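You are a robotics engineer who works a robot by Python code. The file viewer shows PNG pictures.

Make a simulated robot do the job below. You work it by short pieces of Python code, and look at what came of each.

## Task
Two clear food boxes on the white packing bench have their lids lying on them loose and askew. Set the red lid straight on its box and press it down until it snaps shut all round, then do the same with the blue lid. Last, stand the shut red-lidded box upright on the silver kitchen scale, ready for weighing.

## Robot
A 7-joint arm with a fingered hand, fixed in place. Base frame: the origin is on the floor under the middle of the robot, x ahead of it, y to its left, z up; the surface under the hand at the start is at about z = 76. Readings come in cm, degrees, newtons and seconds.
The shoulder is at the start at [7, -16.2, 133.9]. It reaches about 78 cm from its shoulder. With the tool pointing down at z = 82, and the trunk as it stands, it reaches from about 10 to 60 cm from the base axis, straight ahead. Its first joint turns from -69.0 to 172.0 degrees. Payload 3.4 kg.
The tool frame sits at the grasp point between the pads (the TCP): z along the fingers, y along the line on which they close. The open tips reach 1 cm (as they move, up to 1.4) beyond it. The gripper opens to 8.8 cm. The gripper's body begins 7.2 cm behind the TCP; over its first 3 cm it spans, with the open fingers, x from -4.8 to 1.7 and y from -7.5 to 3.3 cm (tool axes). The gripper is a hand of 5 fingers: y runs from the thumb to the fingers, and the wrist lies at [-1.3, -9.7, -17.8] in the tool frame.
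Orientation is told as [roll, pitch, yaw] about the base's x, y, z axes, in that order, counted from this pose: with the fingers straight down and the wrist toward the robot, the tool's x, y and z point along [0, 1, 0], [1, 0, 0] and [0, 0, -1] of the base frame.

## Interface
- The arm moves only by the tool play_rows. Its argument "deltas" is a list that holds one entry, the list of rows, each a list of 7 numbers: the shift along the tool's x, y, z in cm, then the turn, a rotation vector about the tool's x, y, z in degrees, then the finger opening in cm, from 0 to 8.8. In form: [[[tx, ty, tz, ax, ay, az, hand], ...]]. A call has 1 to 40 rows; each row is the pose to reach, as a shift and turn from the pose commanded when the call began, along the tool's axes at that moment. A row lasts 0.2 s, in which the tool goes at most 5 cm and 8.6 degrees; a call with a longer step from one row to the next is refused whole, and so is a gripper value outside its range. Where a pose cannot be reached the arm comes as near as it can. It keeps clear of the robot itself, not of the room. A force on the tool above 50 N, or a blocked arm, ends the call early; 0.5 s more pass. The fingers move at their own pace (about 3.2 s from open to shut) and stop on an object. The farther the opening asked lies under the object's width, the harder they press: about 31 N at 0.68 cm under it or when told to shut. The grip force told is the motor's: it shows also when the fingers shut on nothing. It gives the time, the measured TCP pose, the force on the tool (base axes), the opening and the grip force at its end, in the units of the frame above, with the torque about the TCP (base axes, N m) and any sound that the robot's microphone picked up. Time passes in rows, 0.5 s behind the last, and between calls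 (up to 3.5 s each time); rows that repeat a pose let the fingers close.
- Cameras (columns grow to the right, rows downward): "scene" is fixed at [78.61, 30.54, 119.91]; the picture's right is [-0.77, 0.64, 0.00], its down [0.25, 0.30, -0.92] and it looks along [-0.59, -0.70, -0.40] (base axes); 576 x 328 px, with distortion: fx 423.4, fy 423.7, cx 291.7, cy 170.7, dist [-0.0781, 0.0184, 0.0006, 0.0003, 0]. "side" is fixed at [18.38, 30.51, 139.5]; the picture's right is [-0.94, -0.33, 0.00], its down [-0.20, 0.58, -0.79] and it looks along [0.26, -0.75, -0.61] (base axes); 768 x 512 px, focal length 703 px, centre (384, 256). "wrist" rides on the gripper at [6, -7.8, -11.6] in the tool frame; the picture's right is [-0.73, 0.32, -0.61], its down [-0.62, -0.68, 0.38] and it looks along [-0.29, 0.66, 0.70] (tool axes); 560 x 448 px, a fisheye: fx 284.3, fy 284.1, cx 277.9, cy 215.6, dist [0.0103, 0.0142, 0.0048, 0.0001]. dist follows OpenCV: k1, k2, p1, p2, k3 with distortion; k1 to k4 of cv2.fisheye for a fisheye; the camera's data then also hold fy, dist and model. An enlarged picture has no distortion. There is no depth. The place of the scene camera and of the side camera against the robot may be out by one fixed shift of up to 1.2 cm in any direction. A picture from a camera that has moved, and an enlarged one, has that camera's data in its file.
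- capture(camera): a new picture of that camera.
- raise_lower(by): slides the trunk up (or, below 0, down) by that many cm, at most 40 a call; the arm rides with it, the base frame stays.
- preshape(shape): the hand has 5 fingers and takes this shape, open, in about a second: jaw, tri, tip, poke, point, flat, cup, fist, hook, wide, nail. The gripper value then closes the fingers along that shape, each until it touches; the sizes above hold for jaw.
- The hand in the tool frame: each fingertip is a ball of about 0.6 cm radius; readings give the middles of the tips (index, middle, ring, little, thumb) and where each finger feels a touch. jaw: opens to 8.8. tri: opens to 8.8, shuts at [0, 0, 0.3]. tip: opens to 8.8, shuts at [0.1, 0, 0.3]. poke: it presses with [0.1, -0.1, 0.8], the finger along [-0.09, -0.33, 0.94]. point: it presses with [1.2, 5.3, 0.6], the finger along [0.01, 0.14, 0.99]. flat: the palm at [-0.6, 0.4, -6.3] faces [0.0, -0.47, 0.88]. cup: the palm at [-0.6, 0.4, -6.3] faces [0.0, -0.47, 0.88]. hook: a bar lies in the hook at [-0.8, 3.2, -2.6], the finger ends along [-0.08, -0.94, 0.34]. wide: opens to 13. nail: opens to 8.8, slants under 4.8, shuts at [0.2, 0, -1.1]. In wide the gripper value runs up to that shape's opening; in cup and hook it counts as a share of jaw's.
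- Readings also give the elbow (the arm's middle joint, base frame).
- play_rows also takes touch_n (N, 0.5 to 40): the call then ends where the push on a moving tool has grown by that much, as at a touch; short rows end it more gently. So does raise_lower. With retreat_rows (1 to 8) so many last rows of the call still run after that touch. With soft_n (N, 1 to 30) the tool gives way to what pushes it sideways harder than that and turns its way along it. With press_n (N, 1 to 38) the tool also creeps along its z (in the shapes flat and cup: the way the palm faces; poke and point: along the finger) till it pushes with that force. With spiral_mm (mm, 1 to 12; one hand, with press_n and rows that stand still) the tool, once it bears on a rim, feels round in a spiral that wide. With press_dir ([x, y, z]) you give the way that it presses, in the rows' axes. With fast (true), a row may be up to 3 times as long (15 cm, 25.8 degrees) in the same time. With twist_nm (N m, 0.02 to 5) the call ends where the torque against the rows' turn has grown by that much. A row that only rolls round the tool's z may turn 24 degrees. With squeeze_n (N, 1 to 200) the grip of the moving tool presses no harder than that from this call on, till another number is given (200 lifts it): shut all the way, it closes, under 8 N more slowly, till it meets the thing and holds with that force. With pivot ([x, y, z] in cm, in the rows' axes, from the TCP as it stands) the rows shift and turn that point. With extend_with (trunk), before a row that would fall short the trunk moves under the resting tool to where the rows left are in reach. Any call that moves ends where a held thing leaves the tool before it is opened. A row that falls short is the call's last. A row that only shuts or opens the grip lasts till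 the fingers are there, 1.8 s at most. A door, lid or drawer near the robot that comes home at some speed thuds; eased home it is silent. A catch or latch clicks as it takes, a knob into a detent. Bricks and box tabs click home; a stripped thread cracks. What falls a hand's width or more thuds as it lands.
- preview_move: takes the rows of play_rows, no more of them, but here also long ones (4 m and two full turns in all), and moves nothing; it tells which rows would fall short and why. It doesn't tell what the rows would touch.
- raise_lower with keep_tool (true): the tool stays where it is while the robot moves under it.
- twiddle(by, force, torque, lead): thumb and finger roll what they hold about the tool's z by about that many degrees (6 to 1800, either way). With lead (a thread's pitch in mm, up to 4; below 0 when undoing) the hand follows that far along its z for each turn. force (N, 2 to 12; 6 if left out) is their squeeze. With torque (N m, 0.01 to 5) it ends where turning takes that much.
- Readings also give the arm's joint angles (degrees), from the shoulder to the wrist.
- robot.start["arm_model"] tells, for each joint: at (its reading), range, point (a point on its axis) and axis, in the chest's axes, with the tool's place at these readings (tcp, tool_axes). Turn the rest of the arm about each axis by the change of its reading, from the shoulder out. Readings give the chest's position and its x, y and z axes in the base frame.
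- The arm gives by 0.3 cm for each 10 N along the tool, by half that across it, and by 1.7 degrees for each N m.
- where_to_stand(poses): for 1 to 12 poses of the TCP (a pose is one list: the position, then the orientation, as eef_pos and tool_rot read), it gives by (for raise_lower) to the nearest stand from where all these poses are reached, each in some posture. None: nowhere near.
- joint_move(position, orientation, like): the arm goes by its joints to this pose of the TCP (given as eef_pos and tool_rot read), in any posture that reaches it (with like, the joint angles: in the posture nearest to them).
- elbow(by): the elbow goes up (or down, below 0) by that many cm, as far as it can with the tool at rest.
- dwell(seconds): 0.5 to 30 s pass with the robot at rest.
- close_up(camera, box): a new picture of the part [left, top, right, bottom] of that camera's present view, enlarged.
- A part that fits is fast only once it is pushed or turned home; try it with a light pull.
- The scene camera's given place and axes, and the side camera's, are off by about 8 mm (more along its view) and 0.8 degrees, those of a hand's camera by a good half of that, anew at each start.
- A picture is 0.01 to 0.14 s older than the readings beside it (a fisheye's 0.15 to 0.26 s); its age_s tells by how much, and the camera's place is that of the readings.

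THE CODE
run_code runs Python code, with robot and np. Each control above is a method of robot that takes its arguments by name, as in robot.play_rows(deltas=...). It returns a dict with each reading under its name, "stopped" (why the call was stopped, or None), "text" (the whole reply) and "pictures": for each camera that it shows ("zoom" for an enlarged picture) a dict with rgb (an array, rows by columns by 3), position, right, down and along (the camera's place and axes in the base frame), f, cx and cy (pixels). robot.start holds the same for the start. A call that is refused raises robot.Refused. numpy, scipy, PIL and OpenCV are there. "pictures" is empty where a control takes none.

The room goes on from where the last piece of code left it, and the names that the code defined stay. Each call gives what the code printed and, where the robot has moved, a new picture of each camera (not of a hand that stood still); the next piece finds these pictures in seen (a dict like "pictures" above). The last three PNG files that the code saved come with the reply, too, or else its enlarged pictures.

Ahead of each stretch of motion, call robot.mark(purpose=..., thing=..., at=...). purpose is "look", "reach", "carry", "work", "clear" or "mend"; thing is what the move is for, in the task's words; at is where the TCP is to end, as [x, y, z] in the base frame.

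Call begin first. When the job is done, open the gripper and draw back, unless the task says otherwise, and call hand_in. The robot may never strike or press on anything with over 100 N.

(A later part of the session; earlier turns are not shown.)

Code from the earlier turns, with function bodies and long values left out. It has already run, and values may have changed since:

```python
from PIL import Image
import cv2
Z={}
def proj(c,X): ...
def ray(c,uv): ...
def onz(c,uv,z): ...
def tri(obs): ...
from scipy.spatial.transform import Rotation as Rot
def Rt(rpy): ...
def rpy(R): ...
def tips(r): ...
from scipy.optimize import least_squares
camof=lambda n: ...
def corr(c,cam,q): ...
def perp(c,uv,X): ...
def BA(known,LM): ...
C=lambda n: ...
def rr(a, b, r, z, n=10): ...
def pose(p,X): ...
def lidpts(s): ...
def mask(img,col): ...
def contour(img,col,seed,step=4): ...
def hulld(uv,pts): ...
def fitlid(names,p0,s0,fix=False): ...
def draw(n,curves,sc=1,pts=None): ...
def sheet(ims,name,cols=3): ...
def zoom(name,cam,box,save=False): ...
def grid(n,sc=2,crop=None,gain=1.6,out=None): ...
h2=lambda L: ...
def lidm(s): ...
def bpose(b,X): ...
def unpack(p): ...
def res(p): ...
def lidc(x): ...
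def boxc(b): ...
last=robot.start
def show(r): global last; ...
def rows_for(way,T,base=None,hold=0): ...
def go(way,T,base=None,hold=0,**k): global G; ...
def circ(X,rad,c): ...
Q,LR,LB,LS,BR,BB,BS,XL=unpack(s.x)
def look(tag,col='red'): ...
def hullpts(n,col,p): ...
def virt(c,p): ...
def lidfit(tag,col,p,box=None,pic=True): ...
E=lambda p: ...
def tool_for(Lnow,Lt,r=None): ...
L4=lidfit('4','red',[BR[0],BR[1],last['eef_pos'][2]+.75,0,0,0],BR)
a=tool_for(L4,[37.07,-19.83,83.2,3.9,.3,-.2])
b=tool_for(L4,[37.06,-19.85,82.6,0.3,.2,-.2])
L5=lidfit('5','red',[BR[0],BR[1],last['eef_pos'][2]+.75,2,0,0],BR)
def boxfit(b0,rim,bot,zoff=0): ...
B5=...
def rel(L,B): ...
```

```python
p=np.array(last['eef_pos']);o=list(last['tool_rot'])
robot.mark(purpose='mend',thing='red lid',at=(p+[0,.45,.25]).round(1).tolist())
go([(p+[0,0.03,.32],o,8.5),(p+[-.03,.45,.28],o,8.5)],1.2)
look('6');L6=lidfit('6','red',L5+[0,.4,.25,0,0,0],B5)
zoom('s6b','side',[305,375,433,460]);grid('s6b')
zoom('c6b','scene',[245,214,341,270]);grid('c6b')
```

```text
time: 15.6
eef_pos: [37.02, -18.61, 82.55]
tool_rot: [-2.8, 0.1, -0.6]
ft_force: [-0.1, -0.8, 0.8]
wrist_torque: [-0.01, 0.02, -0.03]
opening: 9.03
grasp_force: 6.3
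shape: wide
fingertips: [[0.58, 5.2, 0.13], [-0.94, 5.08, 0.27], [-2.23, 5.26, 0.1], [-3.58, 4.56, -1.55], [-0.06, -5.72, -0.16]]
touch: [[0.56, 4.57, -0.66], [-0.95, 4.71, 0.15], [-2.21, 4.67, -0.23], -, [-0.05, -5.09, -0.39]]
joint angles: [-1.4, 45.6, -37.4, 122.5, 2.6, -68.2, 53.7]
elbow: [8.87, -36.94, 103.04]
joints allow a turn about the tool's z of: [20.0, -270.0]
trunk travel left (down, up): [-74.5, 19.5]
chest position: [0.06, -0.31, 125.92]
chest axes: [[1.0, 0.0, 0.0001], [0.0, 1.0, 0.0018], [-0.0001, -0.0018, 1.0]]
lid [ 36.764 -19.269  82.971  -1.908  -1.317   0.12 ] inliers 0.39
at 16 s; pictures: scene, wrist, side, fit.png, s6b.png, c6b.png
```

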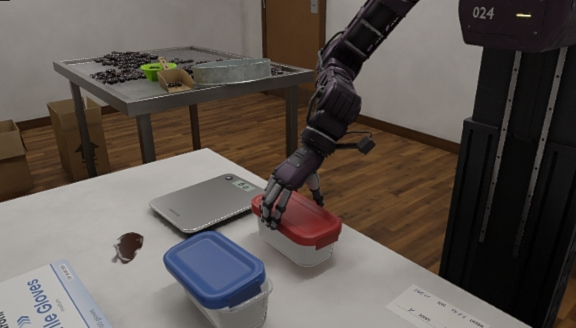

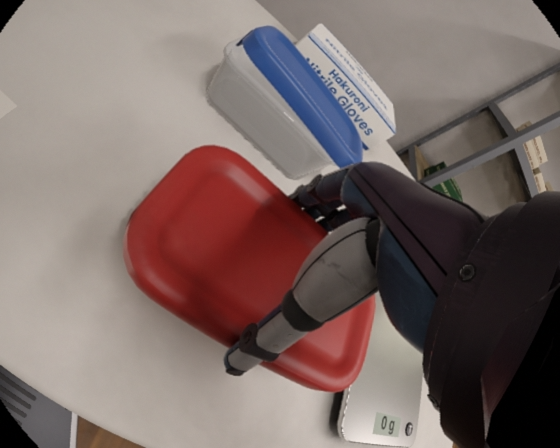

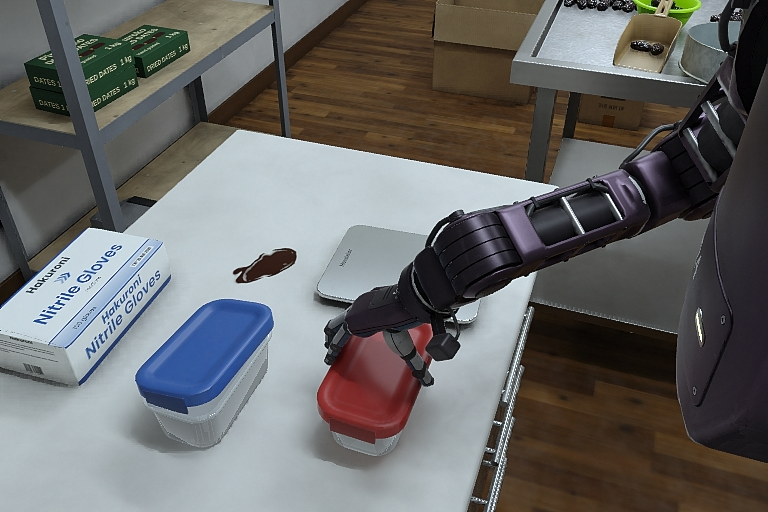

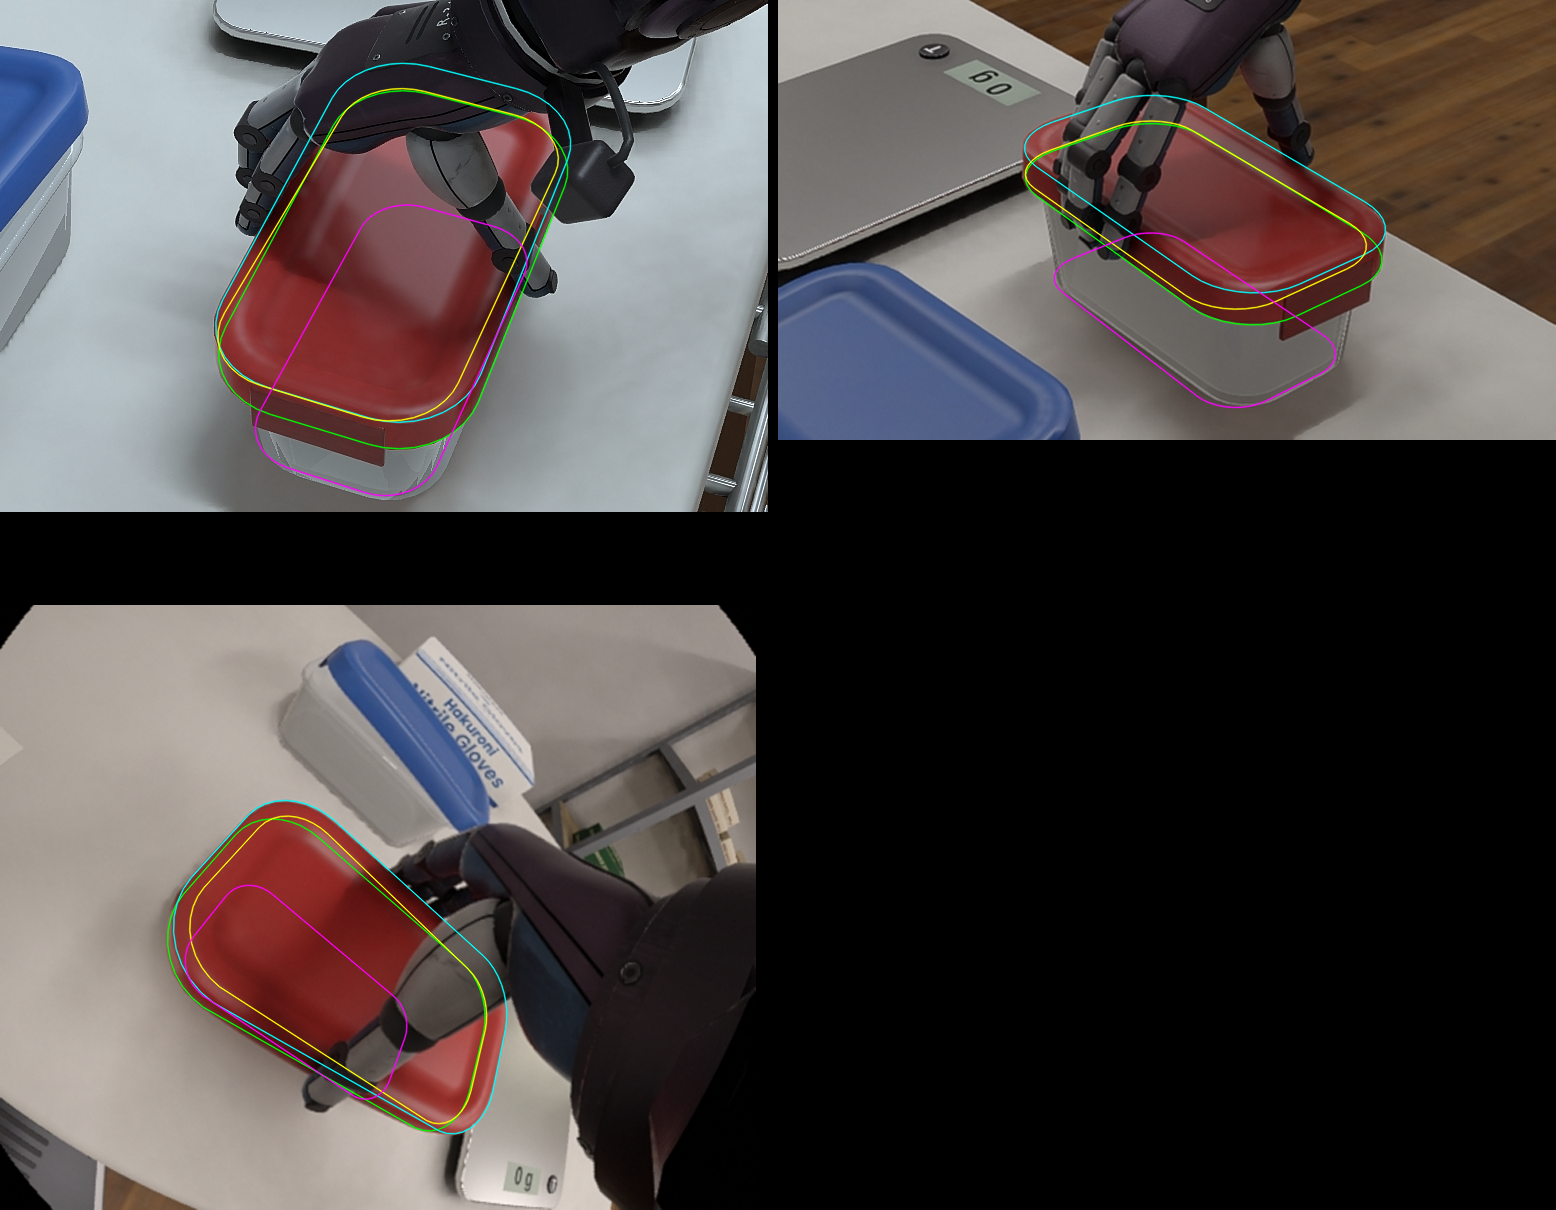

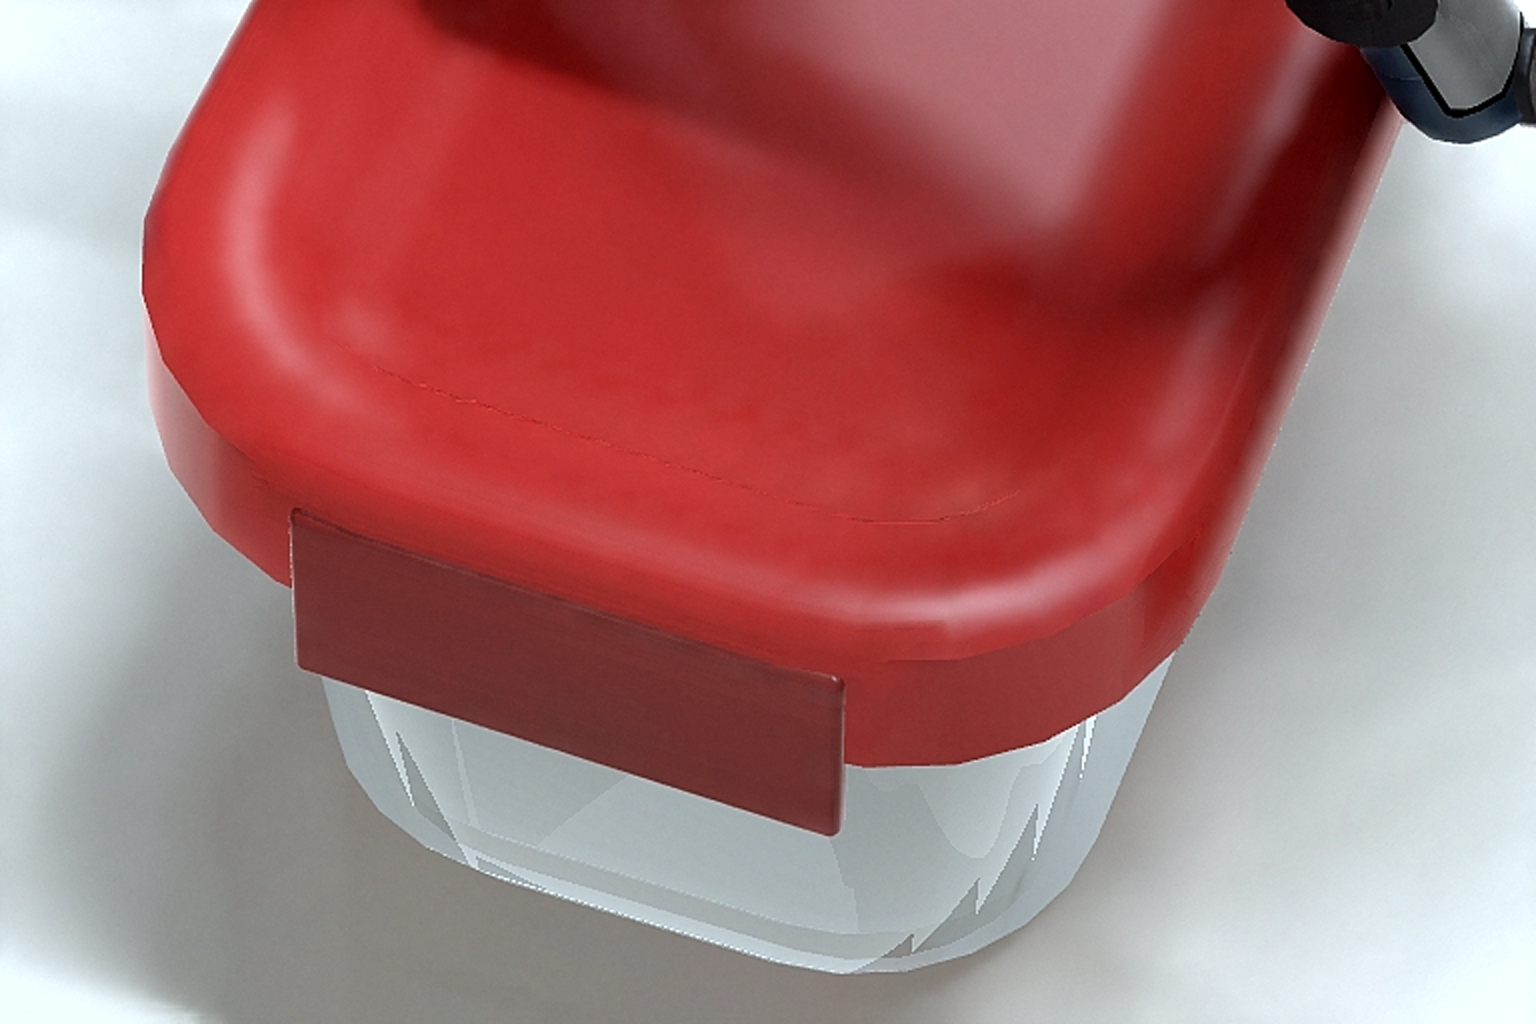

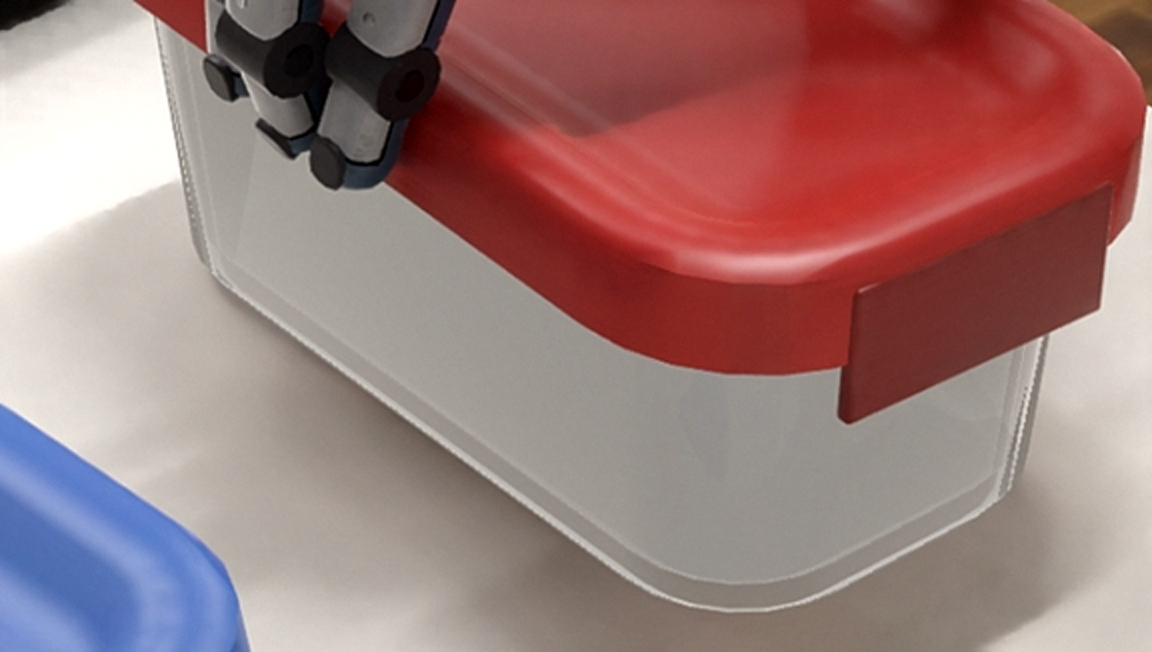

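```python
b=tool_for(L6,[36.8,-19.28,82.65,0,0,.1]);print(b)
robot.mark(purpose='carry',thing='red lid',at=b[0].round(1).tolist())
rows=rows_for([(*b,8.5)],.6)[0];rows+=[rows[-1][:6]+[10.8]]
show(robot.play_rows(deltas=[rows]));G=10.8
robot.mark(purpose='reach',thing='red lid',at=[36.8,-18.9,84.6])
go([([36.9,-18.8,84.0],[0,0,0],10.6),([36.8,-18.9,84.7],[0,0,0],5.4)],1.0,hold=4,squeeze_n=200)
look('7');L7=lidfit('7','red',[36.8,-19.28,82.65,0,0,.1])
```

```text
(array([ 37.046, -18.608,  82.245]), array([-0.909,  1.44 , -0.572]))
time: 17.3
eef_pos: [37.07, -18.63, 82.2]
tool_rot: [-1.2, 1.4, -0.9]
ft_force: [0.2, -0.4, 0.4]
wrist_torque: [0.01, 0.01, 0.0]
opening: 10.78
grasp_force: 0.1
shape: wide
fingertips: [[0.41, 5.98, -0.45], [-0.93, 6.05, -0.26], [-2.31, 6.1, -0.53], [-3.59, 5.62, -2.16], [0.02, -6.09, -0.43]]
joint angles: [-1.1, 45.8, -36.9, 121.4, 5.3, -66.9, 53.7]
elbow: [8.74, -37.18, 103.03]
joints allow a turn about the tool's z of: [20.0, -260.0]
trunk travel left (down, up): [-74.5, 19.5]
chest position: [0.06, -0.31, 125.92]
chest axes: [[1.0, 0.0, 0.0001], [0.0, 1.0, 0.0018], [-0.0001, -0.0018, 1.0]]
time: 19.5
eef_pos: [36.79, -18.83, 84.79]
tool_rot: [0.2, 0.1, 0.1]
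ft_force: [-0.3, -0.2, 0.0]
mean force: [-0.04, -0.25, -0.35]
wrist_torque: [-0.02, 0.04, 0.01]
opening: 5.33
grasp_force: 0.0
shape: wide
fingertips: [[0.53, 3.38, 0.36], [-0.9, 3.23, 0.3], [-2.27, 3.5, -0.02], [-3.62, 3.51, -1.03], [0.06, -3.26, 0.32]]
joint angles: [-2.0, 49.2, -34.8, 126.3, 7.9, -67.3, 54.2]
elbow: [8.63, -38.31, 104.39]
joints allow a turn about the tool's z of: [10.0, -270.0]
trunk travel left (down, up): [-74.5, 19.5]
chest position: [0.06, -0.31, 125.92]
chest axes: [[1.0, 0.0, 0.0001], [0.0, 1.0, 0.0018], [-0.0001, -0.0018, 1.0]]
lid [ 36.991 -19.223  82.774  -0.247   0.635  -1.147] inliers 0.44
at 20 s; pictures: scene, wrist, side, fit.png
```

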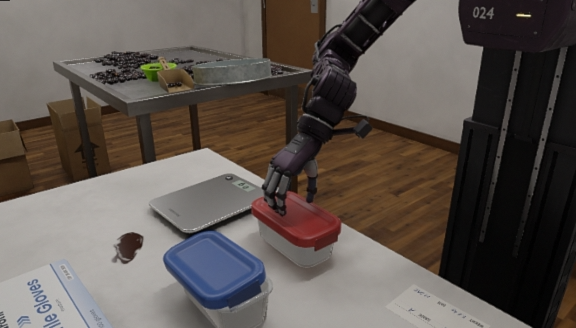

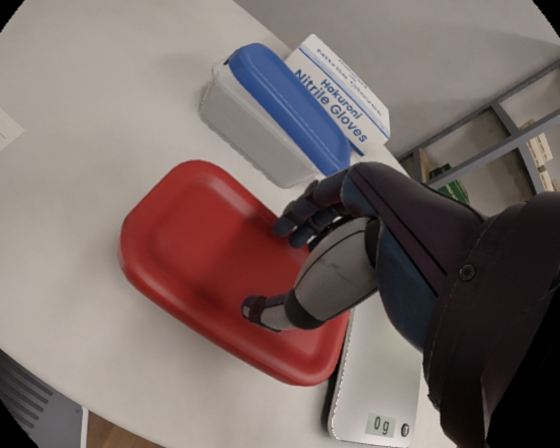

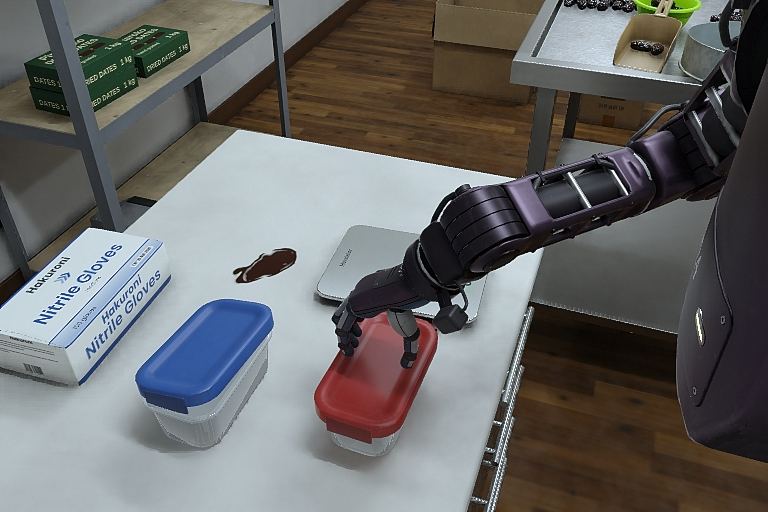

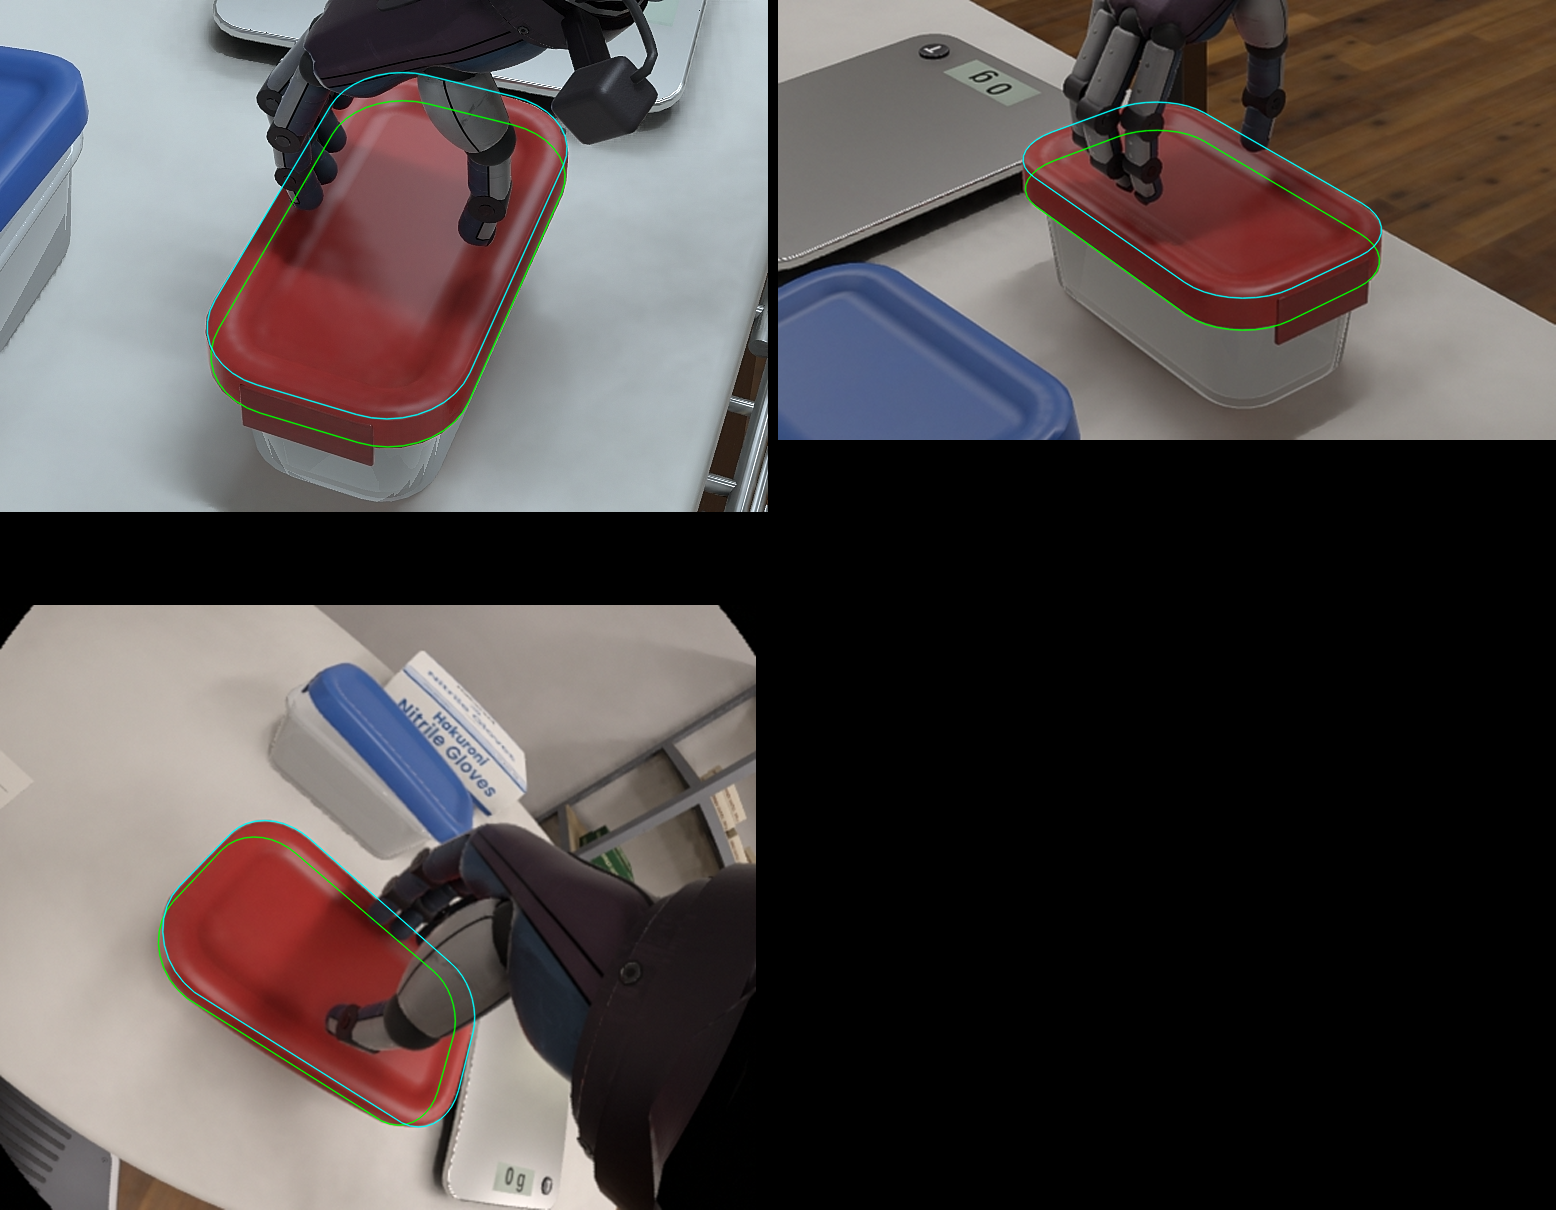

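```python
zoom('s7b','side',[305,375,433,460]);zoom('c7b','scene',[248,190,344,270])
robot.mark(purpose='work',thing='red lid',at=[37.0,-19.1,83.3])
go([([36.95,-19.1,83.8],[0,0,-.5],5.4),([36.95,-19.1,81.6],[0,0,-.5],5.4)],3.6,touch_n=32)
look('8');L8=lidfit('8','red',L7)
```

```text
time: 23.1
eef_pos: [37.47, -19.32, 83.45]
tool_rot: [-0.2, -0.7, -0.5]
ft_force: [0.4, 0.5, 3.8]
wrist_torque: [-0.01, -0.08, -0.01]
opening: 5.12
grasp_force: 0.1
shape: wide
fingertips: [[0.53, 3.45, 0.22], [-0.97, 3.3, 0.43], [-2.3, 3.32, -0.03], [-3.62, 3.51, -1.03], [0.01, -3.09, 0.25]]
touch: [[0.34, 3.79, 0.7], [-0.65, 3.85, 0.66], -, -, [0.29, -3.59, 0.62]]
joint angles: [-2.6, 47.9, -34.7, 123.4, 5.9, -64.8, 54.1]
elbow: [8.62, -37.88, 103.92]
joints allow a turn about the tool's z of: [20.0, -270.0]
trunk travel left (down, up): [-74.5, 19.5]
chest position: [0.0, -0.28, 125.78]
chest axes: [[1.0, 0.0002, 0.0005], [-0.0002, 1.0, 0.0016], [-0.0005, -0.0016, 1.0]]
heard: snap
stopped in row 16: the force on the tool changed by as much as was asked; the commanded pose now lies on the row's line, as far along as the tool got
lid [ 37.511 -19.162  82.655  -0.242   0.66   -0.618] inliers 0.35
at 23 s; pictures: scene, wrist, side, fit.png
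```

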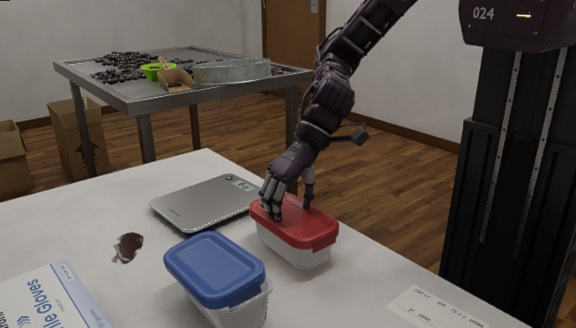

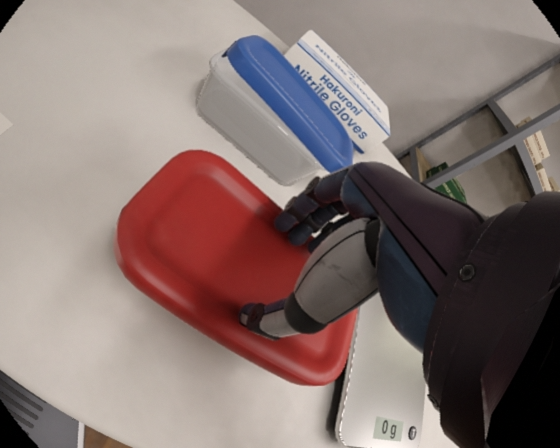

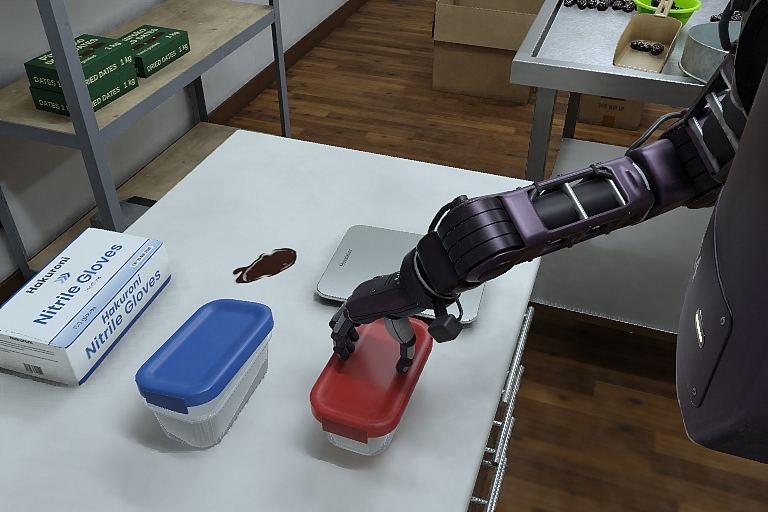

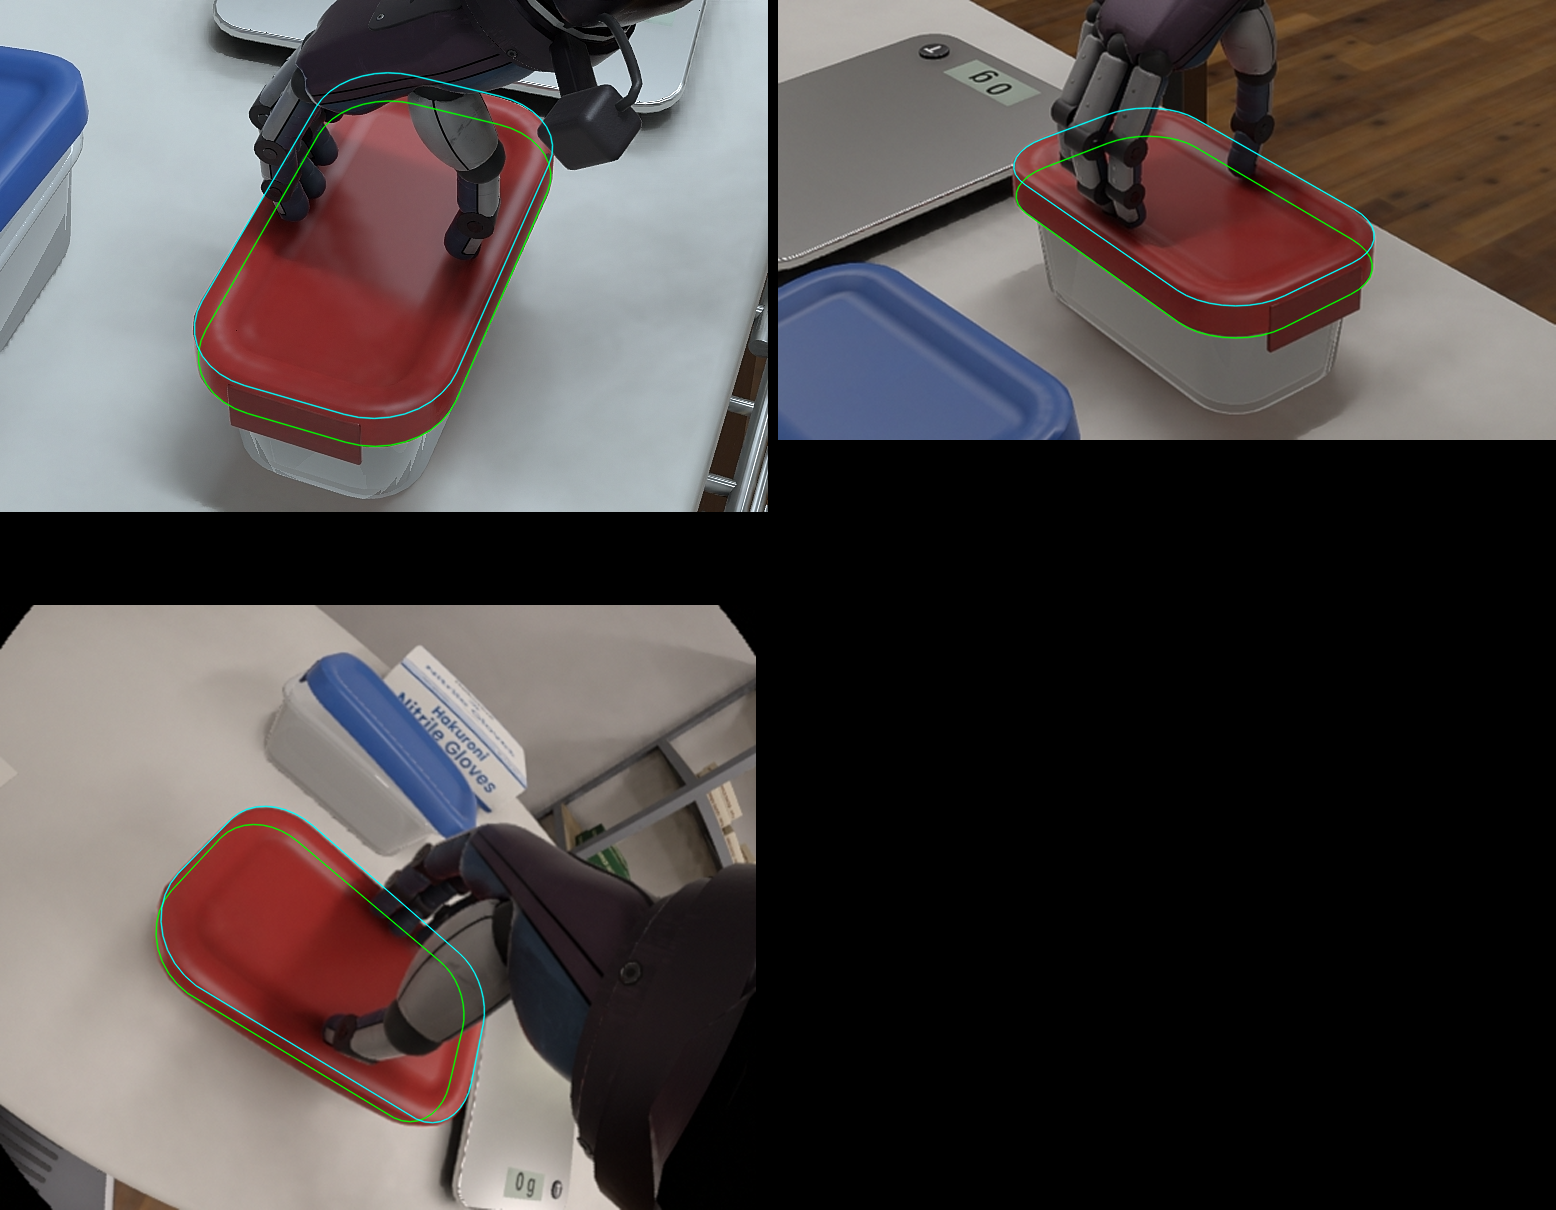

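```python
print({k:v for k,v in last.items() if k in('heard','stopped')})
zoom('s8b','side',[305,375,433,460]);zoom('c8b','scene',[248,190,344,270])
def lidfit2(ns,col,p):
    p=np.array(p,float)
    PT={n:hullpts(n,col,p) for n in ns};V={n:virt(C(n),p) for n in ns}
    U={n:proj(V[n],C(n)['position']+ray(C(n),PT[n])) for n in ns}
    def rs(x): return np.concatenate([hulld(proj(V[n],pose(x,lidm(LS))),U[n])+.5*V[n]['f']/Z[n]['f'] for n in ns])
    for sc in [.2,.08,.04]: o=least_squares(rs,p,loss='cauchy' if sc>.05 else 'arctan',f_scale=sc if sc>.05 else .07);p=o.x
    print('lid',p,pose(p,np.array([[4,7.6,0],[-4,7.6,0],[-4,-7.6,0],[4,-7.6,0]]))[:,2]);return p
a=lidfit2(['s7','c7'],'red',L7);b=lidfit2(['s8','c8'],'red',L8)
up=lambda n,s=2:cv2.resize(np.array(Z[n]['rgb']).astype(np.uint8),None,fx=s,fy=s,interpolation=cv2.INTER_CUBIC)
sheet([up('c7b',2),up('c8b',2),up('s7b',1.5),up('s8b',1.5)],'cmp.png',2)
Image.open('cmp.png').resize((1920,1280)).save('cmp.png')
```

```text
{'stopped': "stopped in row 16: the force on the tool changed by as much as was asked; the commanded pose now lies on the row's line, as far along as the tool got", 'heard': 'snap'}
lid [ 36.989 -19.178  82.796  -0.205   0.52   -1.215] [82.733 82.805 82.86  82.787]
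lid [ 37.52  -19.158  82.67   -0.22    0.455  -0.617] [82.609 82.673 82.731 82.668]
at 23 s; pictures: cmp.png
```

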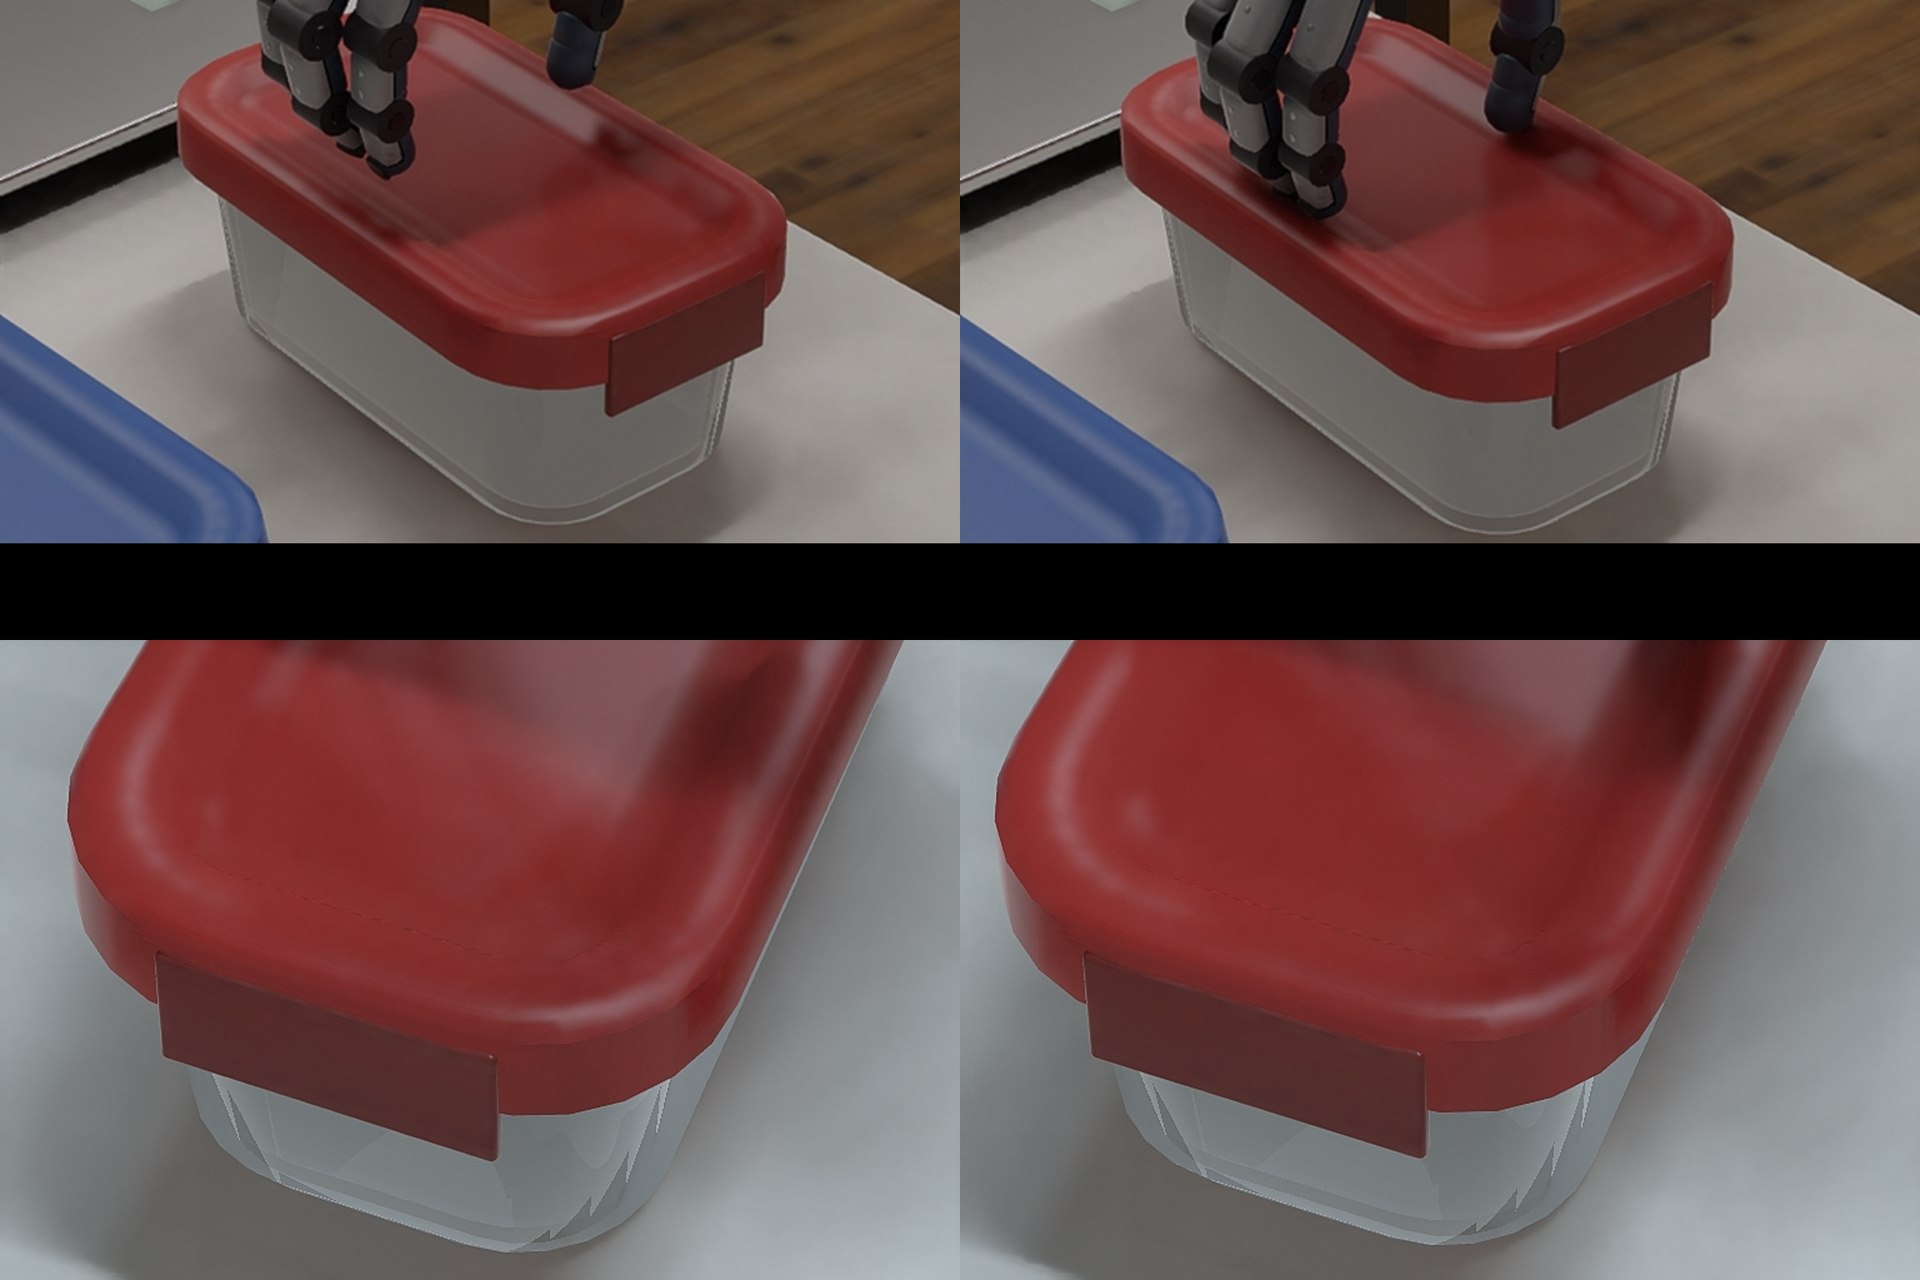

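```python
B8=np.array([37.52,-19.16,-.7])
for n in ['s8b','c8b']:
    Image.fromarray(draw(n,boxc(B8)[1:],sc=2)).save(n+'.png')
```

```text
at 23 s; pictures: s8b.png, c8b.png
```

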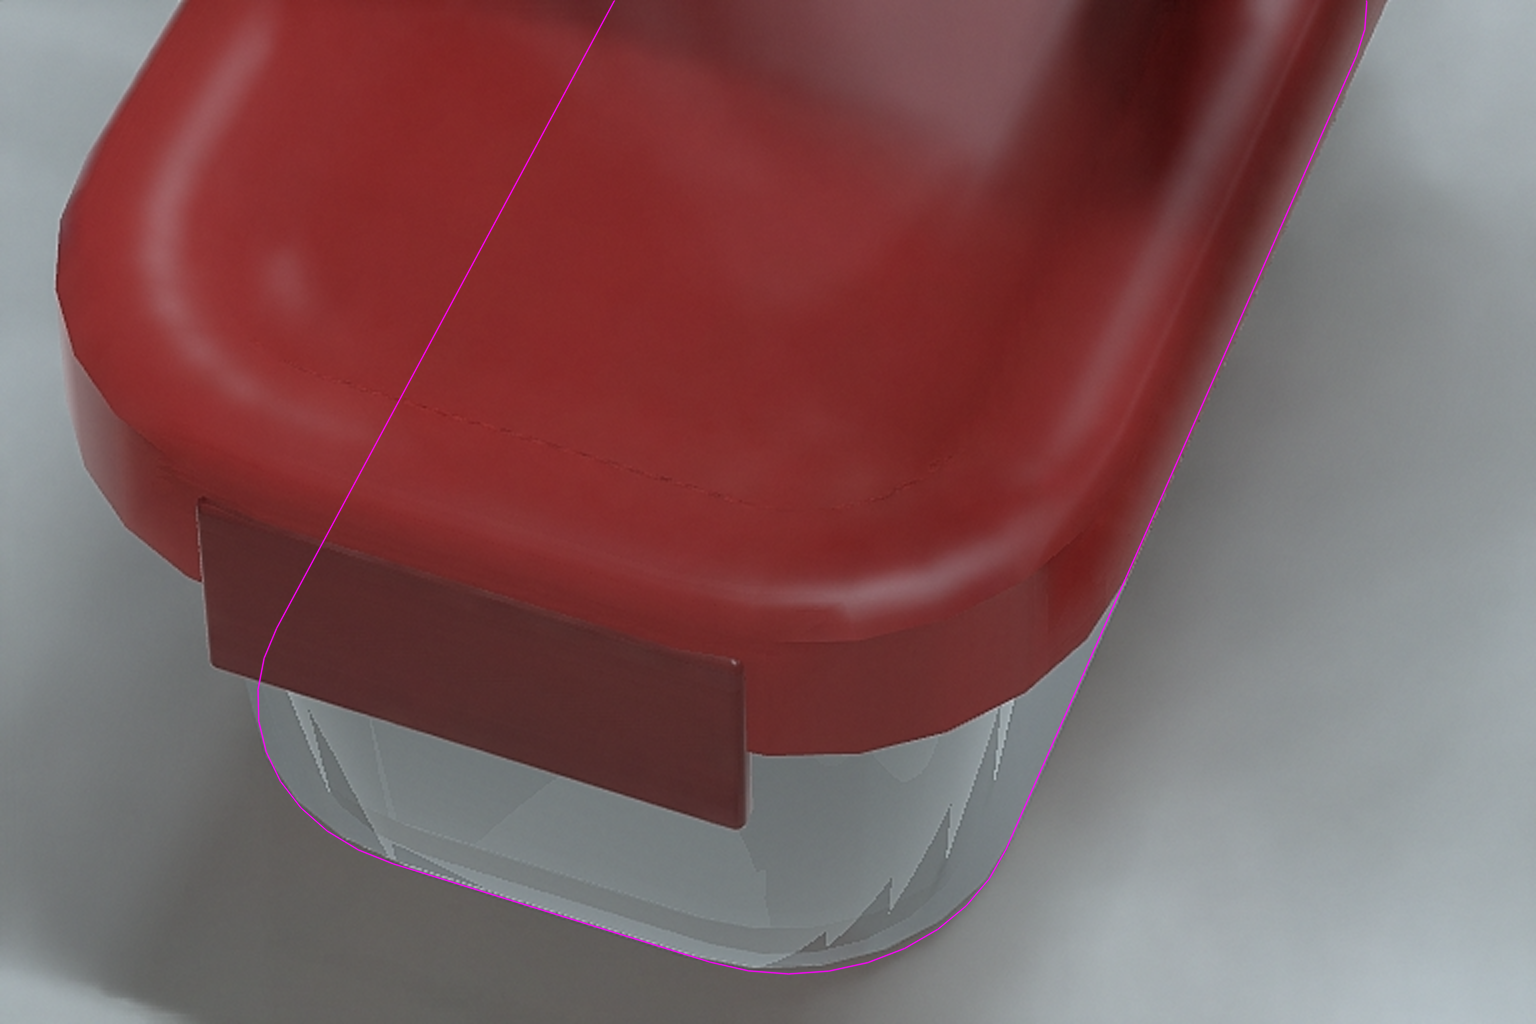

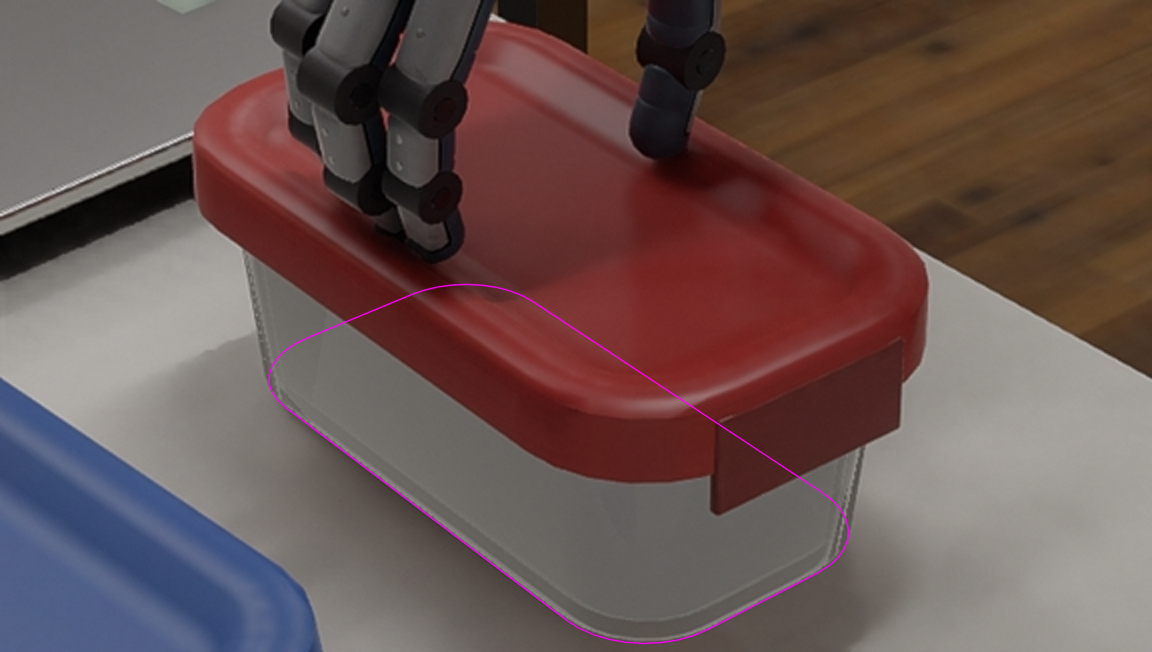

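```python
gr=pose(LB,np.array([[0,0.4,-0.9]]))[0];pre=pose(LB,np.array([[-.2,0.3,2.6]]))[0];print(gr,pre)
robot.mark(purpose='reach',thing='blue lid',at=gr.round(1).tolist())
rows=rows_for([([37.7,-19.2,85.3],[0,0,-.3],9),([46,-17.2,88.6],[2.5,3.5,0],11.5),(pre,[5.2,7.1,0],11.5),(gr,[5.3,7.2,0],11.3)],3.4)
show(robot.play_rows(deltas=rows));G=11.3
look('9','blue');L9=lidfit('9','blue',LB,BB)
look('9r');a=lidfit2(['s9r','c9r'],'red',L8)
```

```text
[ 55.76  -14.737  82.639] [ 56.005 -15.155  86.113]
time: 27.1
eef_pos: [55.66, -14.6, 82.37]
tool_rot: [5.3, 7.4, -0.2]
ft_force: [0.4, -0.5, -0.1]
wrist_torque: [0.0, 0.0, 0.0]
opening: 10.66
grasp_force: 0.1
shape: wide
fingertips: [[0.53, 6.21, -0.44], [-0.87, 6.3, -0.38], [-2.31, 6.26, -0.77], [-3.65, 5.97, -2.54], [-0.03, -6.18, -0.54]]
joint angles: [33.8, 27.2, -42.5, 77.7, 29.0, -61.8, 34.6]
elbow: [24.26, -28.75, 103.62]
joints allow a turn about the tool's z of: [90.0, -70.0]
trunk travel left (down, up): [-74.5, 19.5]
chest position: [0.1, -0.23, 125.86]
chest axes: [[1.0, 0.0, -0.0007], [0.0, 1.0, 0.0015], [0.0007, -0.0015, 1.0]]
lid [ 55.8   -15.222  83.471   5.462   6.958   0.183] inliers 0.37
lid [ 36.072 -17.666  83.629  -0.065  -6.887  -0.713] [84.1   83.14  83.158 84.117]
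at 27 s; pictures: scene, wrist, side, fit.png
```

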